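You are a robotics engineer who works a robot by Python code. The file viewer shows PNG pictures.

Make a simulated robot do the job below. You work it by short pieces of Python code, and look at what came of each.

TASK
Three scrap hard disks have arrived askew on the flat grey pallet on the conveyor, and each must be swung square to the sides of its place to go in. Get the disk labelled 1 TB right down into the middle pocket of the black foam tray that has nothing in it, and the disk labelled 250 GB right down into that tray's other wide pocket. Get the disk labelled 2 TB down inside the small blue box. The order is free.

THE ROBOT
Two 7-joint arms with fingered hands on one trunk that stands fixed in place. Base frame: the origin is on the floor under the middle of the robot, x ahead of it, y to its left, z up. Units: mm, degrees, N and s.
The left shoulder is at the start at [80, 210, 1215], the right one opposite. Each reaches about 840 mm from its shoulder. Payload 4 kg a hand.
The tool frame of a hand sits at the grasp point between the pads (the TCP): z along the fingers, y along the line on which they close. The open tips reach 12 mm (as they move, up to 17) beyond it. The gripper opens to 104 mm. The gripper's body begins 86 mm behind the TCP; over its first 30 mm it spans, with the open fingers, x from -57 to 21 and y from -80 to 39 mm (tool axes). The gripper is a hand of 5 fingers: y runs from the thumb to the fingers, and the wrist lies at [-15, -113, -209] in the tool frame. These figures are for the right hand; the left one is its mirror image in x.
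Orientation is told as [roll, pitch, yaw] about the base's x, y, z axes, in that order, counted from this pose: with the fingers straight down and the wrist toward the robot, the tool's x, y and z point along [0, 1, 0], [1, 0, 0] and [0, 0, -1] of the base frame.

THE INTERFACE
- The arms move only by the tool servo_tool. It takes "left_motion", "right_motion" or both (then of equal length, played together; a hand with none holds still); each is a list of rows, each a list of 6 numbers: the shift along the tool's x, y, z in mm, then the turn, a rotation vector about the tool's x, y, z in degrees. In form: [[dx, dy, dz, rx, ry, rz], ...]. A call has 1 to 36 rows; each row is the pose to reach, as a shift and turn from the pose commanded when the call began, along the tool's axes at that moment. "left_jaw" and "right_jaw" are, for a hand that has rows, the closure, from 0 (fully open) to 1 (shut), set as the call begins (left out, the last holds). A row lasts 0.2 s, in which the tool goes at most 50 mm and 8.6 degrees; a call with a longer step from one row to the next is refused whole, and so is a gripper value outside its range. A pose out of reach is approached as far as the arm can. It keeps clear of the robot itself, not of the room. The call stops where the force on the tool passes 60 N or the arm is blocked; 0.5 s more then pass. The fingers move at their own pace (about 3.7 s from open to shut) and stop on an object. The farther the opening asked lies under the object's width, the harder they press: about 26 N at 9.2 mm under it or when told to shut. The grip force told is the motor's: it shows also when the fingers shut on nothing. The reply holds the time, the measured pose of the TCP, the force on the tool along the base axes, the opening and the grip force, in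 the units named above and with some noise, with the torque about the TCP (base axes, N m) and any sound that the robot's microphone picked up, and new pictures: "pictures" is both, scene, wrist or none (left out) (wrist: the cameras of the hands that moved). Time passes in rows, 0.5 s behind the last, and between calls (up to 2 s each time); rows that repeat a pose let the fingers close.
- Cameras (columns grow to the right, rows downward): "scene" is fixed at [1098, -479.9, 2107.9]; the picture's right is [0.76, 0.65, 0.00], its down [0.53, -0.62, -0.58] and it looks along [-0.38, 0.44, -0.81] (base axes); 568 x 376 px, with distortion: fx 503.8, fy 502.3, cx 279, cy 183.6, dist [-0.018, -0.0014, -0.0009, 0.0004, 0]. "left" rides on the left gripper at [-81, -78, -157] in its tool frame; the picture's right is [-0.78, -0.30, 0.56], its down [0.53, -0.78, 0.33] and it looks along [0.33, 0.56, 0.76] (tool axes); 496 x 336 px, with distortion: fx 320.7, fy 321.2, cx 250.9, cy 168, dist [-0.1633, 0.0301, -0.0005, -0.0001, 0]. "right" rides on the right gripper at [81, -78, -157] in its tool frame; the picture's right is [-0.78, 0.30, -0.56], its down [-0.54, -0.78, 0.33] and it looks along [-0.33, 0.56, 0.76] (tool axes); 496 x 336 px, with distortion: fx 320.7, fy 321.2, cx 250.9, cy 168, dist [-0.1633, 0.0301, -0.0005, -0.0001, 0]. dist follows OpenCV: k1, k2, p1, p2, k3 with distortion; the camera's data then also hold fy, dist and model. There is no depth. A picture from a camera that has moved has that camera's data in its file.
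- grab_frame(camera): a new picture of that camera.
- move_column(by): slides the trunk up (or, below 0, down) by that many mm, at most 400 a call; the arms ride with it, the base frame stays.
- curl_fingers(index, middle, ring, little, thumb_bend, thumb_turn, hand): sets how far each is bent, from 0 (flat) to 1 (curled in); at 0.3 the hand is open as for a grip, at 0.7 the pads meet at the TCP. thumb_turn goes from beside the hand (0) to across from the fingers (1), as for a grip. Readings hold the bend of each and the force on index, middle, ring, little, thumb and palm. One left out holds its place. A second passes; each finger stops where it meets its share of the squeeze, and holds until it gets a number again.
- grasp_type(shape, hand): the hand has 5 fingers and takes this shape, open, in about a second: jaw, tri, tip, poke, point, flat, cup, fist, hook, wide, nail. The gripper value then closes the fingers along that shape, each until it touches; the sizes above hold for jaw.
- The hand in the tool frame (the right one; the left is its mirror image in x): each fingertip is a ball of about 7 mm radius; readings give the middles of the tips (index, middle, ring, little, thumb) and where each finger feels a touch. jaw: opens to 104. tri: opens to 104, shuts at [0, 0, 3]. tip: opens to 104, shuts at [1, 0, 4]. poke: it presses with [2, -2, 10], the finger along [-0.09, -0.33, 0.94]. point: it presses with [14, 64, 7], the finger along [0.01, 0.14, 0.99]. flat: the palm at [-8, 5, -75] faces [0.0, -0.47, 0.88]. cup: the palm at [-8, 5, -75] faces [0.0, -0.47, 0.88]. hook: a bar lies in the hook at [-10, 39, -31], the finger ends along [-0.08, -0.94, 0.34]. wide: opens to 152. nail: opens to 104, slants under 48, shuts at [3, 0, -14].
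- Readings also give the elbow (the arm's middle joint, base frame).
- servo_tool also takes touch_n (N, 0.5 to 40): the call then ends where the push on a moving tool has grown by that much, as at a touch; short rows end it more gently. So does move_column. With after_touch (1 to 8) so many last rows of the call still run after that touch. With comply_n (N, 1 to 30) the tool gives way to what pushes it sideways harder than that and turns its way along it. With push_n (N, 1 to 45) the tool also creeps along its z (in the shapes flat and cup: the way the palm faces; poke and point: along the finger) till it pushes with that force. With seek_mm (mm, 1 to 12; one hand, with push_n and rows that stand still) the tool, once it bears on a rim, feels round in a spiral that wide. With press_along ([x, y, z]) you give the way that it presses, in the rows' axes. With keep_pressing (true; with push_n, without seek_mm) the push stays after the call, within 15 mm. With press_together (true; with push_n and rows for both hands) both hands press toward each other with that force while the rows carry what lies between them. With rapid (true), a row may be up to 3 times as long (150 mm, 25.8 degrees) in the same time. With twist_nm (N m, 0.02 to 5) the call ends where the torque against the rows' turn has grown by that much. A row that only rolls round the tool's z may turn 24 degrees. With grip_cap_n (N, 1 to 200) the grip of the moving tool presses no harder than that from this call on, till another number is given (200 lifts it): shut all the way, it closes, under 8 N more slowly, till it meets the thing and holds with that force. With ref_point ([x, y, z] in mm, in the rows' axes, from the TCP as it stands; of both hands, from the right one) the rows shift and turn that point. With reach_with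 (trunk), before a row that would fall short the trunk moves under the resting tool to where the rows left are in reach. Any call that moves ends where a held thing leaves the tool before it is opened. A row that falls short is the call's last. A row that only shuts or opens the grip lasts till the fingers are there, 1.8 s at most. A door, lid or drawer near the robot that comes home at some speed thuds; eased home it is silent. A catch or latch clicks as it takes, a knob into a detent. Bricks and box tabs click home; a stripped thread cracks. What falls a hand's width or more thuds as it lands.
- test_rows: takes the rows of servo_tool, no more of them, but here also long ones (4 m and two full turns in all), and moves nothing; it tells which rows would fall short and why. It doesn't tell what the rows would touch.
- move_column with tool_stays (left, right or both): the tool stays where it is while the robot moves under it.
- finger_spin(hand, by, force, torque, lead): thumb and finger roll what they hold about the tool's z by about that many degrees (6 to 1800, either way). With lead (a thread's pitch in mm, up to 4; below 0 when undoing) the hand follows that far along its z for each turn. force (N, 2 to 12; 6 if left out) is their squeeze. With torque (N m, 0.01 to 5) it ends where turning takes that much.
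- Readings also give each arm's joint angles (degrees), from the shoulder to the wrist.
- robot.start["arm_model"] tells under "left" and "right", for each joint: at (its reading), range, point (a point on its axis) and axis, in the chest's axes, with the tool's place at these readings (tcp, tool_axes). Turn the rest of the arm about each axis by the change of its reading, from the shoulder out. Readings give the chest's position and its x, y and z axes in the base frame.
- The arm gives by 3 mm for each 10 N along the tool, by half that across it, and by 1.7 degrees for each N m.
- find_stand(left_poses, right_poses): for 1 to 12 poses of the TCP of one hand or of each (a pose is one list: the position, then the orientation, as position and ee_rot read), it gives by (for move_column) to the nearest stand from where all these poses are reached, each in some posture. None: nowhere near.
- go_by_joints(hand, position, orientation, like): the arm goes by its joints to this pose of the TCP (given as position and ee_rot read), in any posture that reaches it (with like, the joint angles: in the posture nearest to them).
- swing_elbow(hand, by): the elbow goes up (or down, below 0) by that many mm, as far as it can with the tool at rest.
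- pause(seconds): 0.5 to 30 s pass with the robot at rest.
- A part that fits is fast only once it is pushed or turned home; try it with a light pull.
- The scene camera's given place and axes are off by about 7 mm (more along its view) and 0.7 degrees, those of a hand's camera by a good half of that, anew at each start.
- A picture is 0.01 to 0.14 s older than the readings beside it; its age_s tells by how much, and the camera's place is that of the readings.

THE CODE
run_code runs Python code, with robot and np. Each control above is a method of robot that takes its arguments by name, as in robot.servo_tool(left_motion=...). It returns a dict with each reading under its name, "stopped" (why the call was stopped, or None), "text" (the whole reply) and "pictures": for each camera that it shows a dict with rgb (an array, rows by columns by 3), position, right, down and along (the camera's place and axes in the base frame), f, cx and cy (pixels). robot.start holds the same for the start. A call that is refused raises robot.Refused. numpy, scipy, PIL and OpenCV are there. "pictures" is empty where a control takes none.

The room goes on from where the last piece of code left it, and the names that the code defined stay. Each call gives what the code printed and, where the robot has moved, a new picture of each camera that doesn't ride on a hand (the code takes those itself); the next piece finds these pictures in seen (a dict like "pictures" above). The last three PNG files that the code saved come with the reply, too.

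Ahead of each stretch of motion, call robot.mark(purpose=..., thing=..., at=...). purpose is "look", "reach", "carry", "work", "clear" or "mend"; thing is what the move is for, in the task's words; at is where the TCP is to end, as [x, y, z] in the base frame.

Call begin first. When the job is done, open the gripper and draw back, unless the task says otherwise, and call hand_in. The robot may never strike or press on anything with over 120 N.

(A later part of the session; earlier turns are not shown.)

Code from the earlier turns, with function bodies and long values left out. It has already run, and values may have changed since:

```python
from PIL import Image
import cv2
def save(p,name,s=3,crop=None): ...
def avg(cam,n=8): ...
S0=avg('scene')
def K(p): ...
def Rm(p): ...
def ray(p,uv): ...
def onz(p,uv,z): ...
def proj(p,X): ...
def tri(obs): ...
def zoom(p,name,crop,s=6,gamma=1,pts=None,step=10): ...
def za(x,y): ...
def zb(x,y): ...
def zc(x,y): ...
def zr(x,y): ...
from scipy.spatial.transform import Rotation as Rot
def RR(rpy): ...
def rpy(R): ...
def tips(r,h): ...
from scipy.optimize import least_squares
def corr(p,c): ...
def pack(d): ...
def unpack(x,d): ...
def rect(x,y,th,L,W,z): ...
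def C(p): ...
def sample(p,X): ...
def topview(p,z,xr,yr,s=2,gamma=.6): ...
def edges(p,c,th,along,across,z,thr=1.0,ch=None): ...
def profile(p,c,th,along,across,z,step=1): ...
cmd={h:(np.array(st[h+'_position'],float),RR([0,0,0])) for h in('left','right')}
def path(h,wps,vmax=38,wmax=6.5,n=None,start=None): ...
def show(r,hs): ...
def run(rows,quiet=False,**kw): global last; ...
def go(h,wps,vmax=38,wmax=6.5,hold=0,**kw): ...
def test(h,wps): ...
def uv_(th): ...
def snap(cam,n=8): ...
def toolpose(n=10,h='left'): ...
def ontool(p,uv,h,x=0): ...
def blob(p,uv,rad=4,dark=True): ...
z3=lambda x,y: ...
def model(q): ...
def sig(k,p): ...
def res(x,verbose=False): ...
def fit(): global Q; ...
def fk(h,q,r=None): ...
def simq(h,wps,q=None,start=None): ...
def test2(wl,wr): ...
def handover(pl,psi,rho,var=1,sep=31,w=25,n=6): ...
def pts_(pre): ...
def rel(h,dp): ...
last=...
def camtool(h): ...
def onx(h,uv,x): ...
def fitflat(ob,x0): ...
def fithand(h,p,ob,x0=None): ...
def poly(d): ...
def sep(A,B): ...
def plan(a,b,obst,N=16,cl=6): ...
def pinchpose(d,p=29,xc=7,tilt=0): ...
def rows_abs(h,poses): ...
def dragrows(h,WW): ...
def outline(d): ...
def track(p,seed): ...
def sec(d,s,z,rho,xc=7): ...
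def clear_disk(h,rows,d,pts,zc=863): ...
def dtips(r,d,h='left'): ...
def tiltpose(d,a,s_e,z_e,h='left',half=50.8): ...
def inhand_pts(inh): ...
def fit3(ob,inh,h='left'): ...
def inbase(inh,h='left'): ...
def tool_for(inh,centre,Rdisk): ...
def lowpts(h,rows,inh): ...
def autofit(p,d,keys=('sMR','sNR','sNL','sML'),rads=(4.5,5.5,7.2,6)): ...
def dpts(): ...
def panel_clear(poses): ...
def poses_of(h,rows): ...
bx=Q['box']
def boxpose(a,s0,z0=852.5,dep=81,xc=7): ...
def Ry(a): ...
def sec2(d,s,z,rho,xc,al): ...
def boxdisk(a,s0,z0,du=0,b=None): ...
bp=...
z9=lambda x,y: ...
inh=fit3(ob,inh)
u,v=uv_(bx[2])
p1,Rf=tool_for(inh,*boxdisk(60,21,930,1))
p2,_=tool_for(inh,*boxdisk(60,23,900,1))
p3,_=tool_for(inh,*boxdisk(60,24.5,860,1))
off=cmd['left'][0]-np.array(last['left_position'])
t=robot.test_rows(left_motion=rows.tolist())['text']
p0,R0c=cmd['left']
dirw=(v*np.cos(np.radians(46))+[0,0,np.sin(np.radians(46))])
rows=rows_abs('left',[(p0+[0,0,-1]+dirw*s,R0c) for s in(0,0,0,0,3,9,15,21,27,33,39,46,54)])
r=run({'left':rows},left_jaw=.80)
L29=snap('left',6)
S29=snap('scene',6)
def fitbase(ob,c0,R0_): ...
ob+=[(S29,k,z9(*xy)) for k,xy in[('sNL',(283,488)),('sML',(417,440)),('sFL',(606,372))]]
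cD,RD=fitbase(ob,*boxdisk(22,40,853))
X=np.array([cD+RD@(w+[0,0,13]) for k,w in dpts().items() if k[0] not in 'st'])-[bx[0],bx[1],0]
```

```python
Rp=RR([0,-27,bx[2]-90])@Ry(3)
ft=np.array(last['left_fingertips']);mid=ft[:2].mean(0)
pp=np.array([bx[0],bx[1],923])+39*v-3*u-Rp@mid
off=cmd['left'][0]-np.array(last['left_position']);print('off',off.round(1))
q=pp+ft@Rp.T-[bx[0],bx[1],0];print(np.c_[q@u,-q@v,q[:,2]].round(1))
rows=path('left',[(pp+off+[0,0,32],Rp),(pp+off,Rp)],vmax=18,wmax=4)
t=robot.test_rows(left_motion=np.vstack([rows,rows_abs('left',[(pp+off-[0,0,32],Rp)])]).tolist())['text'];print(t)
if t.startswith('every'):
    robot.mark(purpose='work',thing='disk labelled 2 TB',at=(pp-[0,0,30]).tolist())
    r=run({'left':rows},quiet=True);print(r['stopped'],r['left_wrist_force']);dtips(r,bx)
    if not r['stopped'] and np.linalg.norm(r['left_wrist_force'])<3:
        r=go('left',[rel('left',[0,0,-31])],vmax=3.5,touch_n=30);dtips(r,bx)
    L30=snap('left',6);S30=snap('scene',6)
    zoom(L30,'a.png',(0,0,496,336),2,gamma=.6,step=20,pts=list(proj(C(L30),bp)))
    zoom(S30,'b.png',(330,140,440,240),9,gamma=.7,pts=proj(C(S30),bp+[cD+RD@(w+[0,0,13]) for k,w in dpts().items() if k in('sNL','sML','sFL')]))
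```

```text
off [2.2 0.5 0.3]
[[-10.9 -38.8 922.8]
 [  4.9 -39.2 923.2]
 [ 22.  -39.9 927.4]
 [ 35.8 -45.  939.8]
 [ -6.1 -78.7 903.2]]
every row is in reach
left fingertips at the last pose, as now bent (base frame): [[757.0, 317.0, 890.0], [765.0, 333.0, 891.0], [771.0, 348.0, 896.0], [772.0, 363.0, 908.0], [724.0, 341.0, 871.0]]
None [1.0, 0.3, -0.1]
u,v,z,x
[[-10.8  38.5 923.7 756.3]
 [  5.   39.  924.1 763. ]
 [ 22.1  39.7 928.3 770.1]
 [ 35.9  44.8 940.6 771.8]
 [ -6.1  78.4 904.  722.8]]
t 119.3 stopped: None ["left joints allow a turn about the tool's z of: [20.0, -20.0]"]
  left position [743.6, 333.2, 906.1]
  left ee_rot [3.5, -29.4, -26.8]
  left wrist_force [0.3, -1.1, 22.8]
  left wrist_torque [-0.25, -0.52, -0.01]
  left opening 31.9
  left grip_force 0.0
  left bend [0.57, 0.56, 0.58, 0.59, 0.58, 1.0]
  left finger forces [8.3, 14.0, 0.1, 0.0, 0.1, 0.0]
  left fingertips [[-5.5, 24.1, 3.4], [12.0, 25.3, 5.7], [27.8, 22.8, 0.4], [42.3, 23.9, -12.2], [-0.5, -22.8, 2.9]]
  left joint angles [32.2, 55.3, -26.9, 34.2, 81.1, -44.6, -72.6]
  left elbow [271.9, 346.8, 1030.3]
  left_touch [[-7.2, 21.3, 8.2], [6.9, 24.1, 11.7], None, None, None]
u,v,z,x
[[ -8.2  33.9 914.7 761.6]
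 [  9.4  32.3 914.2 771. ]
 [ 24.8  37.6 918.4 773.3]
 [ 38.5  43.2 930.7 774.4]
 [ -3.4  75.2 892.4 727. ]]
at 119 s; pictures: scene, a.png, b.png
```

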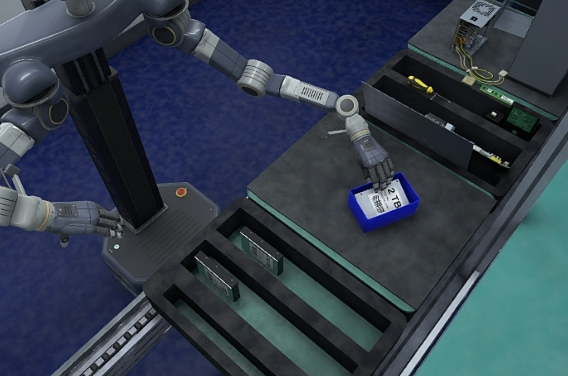

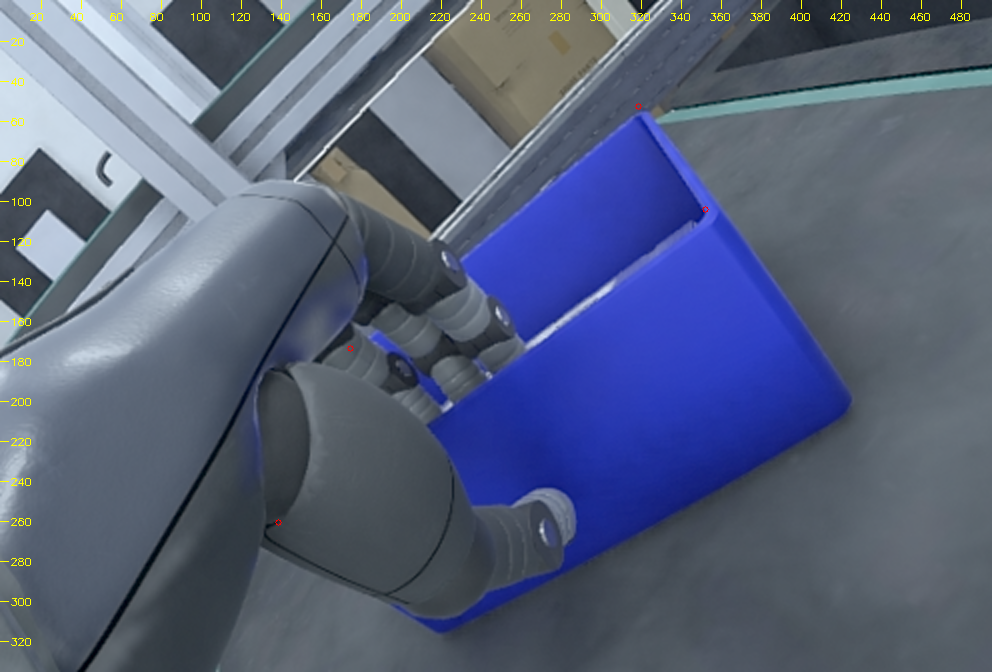

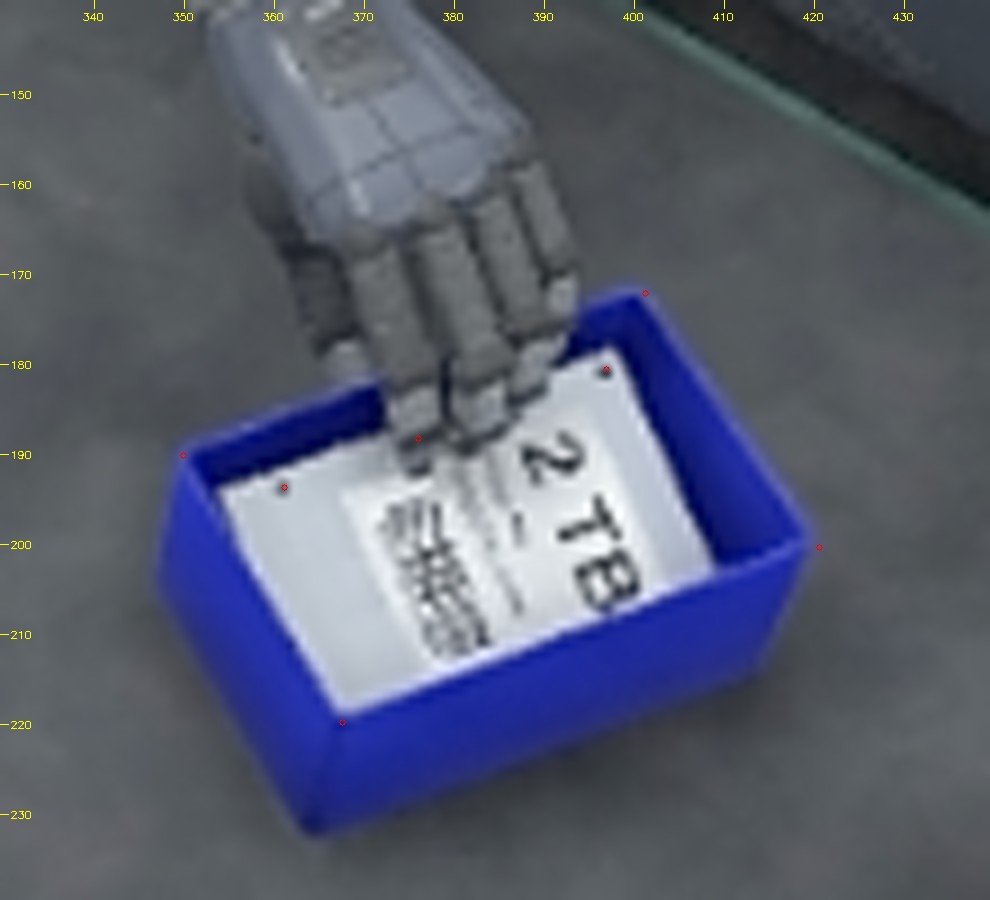

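```python
robot.mark(purpose='clear',thing='disk labelled 2 TB',at=[520,340,1060])
r=go('left',[rel('left',[0,0,75])],vmax=25,quiet=True);print(r['stopped'],r['left_position'],r['left_wrist_force'])
rows=path('left',[([660,338,1020],[0,-20,-25]),([520,340,1060],[0,-10,-20])],vmax=26);print(panel_clear(poses_of('left',rows)))
r=run({'left':rows},left_jaw=.25)
S31=snap('scene',8);R31=snap('right',6);L31=snap('left',6)
zoom(S31,'a.png',(130,30,568,376),3,gamma=.7,step=50)
zoom(R31,'b.png',(130,20,330,200),6,gamma=.6,step=20)
df=np.abs(S31['rgb']-S0['rgb']).mean(-1);Image.fromarray(cv2.resize(np.clip(df*6,0,255).astype(np.uint8),None,fx=2,fy=2)).save('c.png')
```

```text
None [740.6, 333.3, 960.5] [0.3, -0.7, -0.5]
[66, 74, 86, 99, 114, 125, 134, 144, 150, 155, 160, 162]
t 124.3 stopped: None ["left joints allow a turn about the tool's z of: [140.0, -160.0]"]
  left position [520.7, 339.4, 1060.6]
  left ee_rot [-0.3, -10.4, -19.8]
  left wrist_force [0.5, -0.2, 0.2]
  left wrist_torque [0.01, 0.0, 0.0]
  left opening 110.5
  left grip_force 0.0
  left bend [0.29, 0.28, 0.27, 0.25, 0.38, 0.97]
  left finger forces [0.0, 0.1, 0.0, 0.1, 0.0, 0.1]
  left fingertips [[-6.0, 59.9, 2.0], [11.5, 64.7, 1.3], [27.2, 65.1, -2.2], [42.7, 61.2, -23.4], [0.2, -63.4, -0.6]]
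  left joint angles [62.4, 54.1, -40.3, 98.7, 61.0, -88.6, -13.1]
  left elbow [176.4, 423.1, 1027.8]
at 124 s; pictures: scene, a.png, b.png, c.png
```

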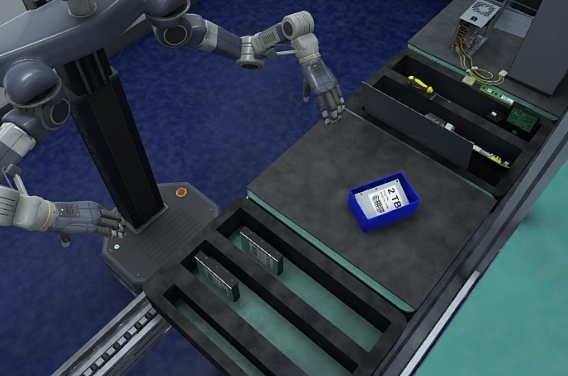

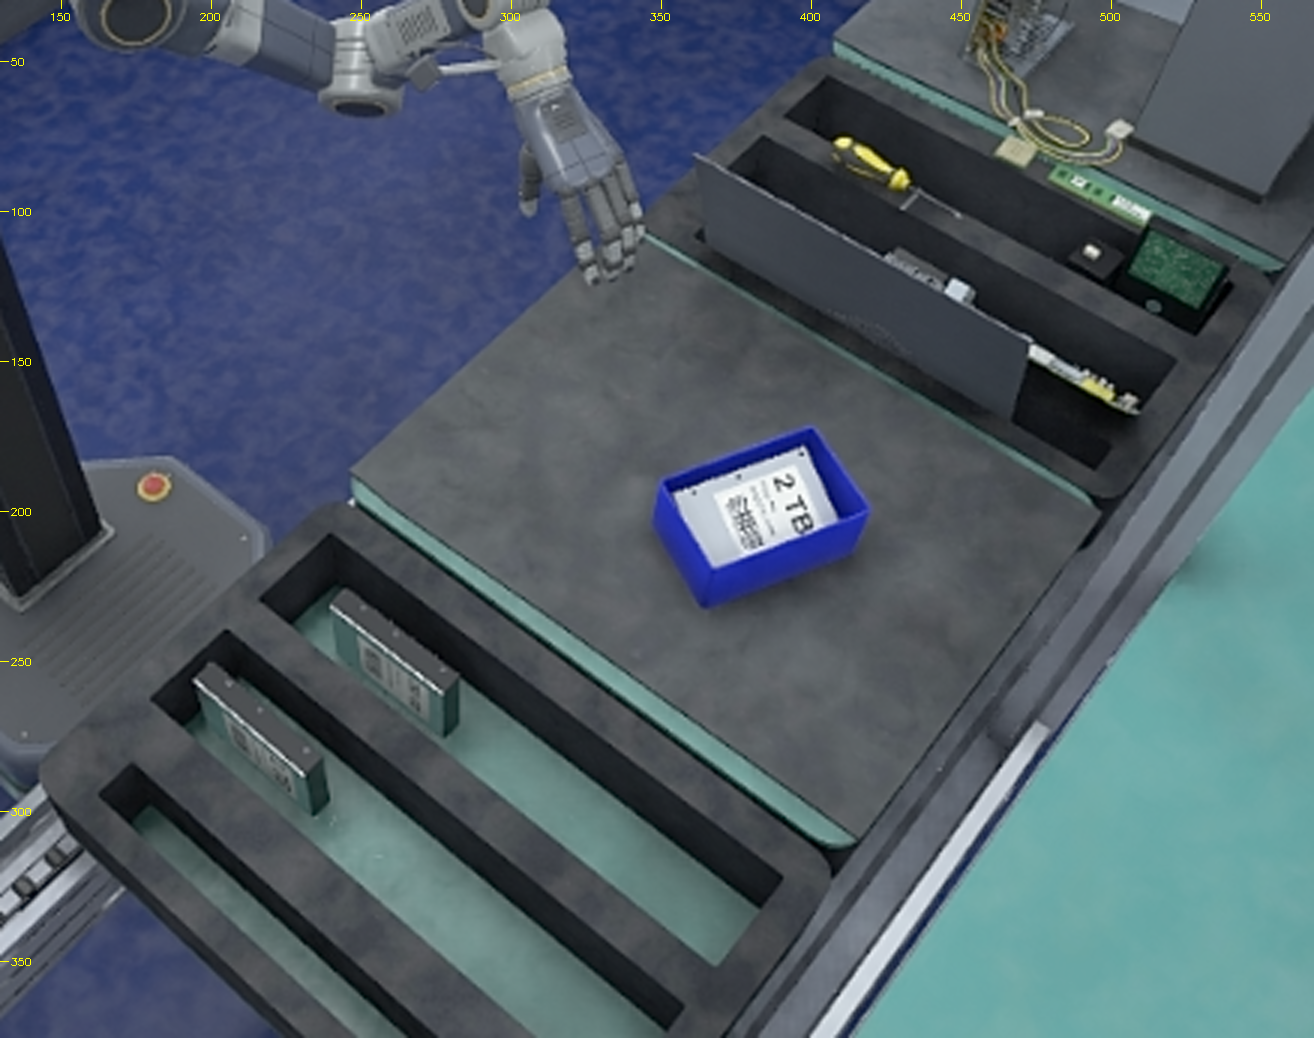

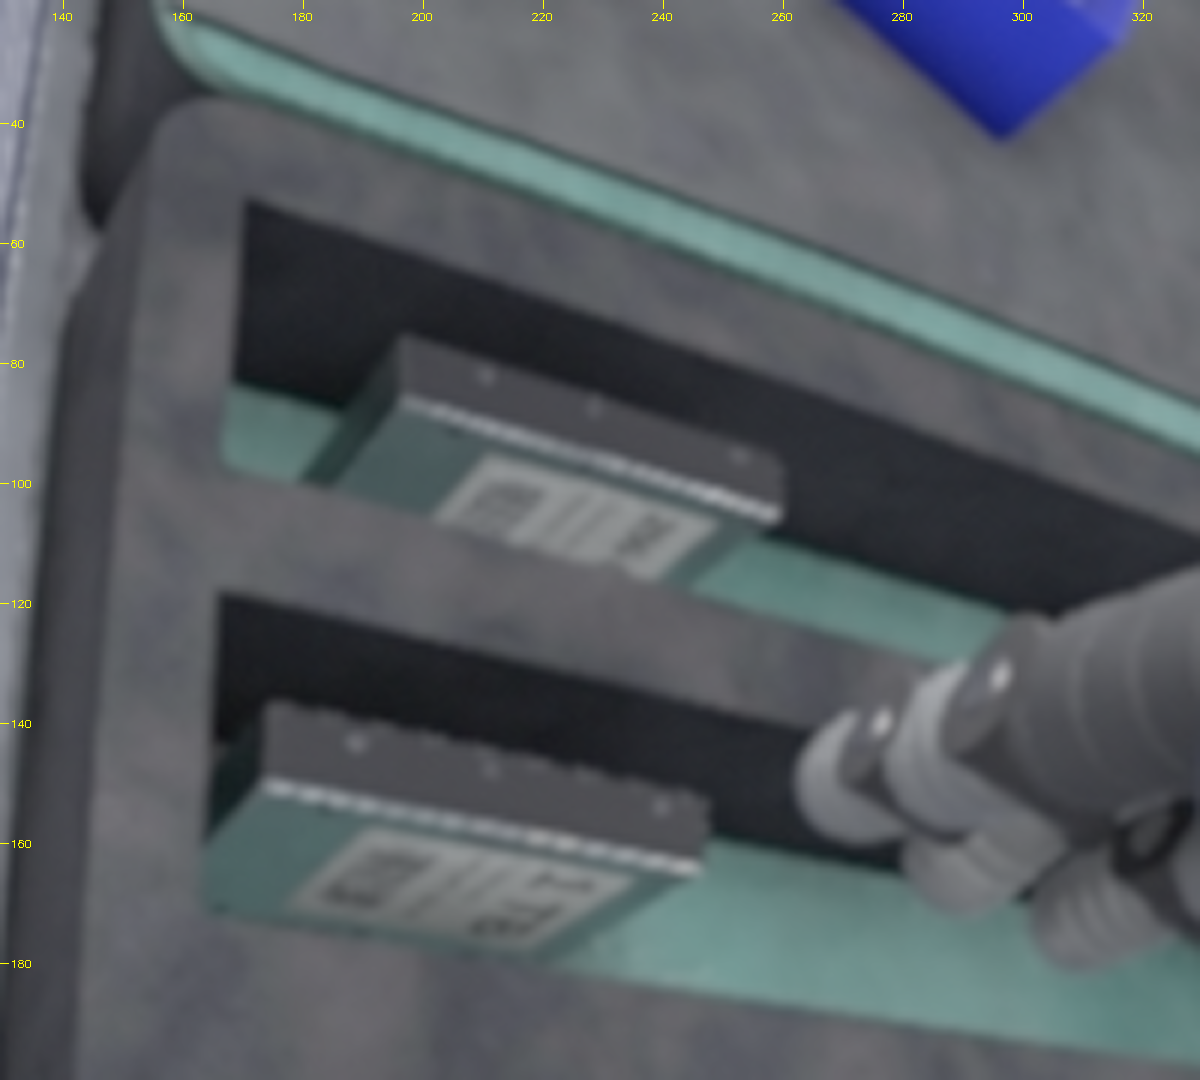

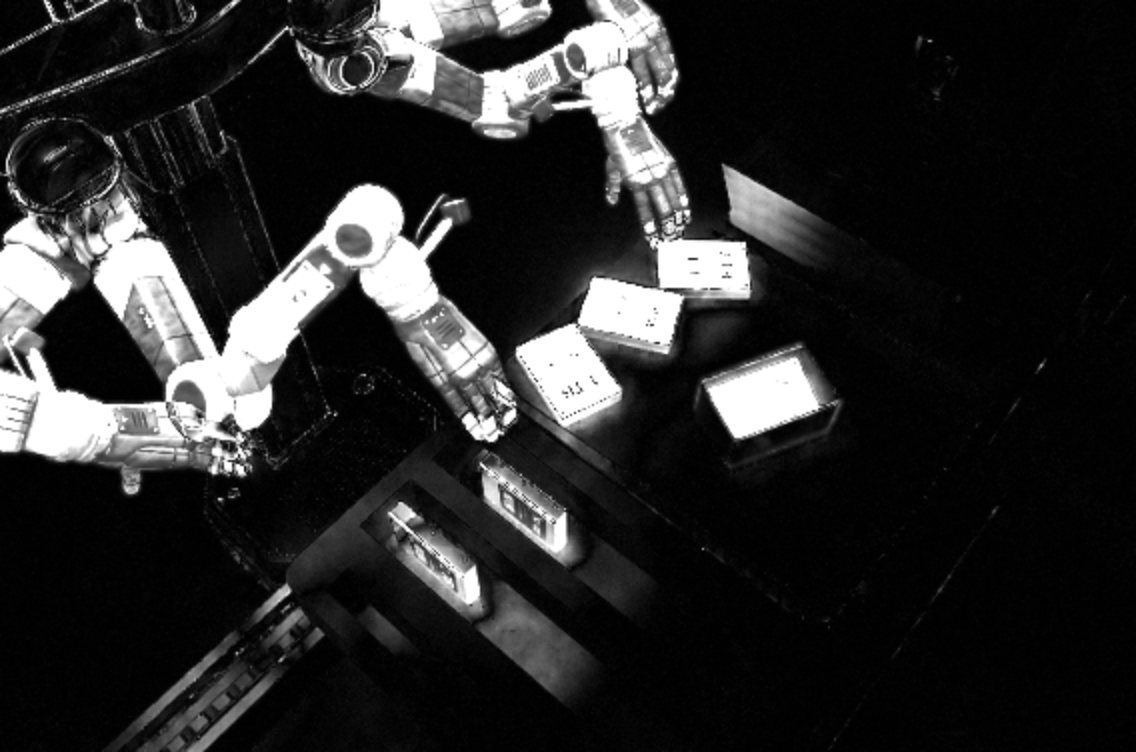

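Request:
hand_in()

```text
Handed in.
```

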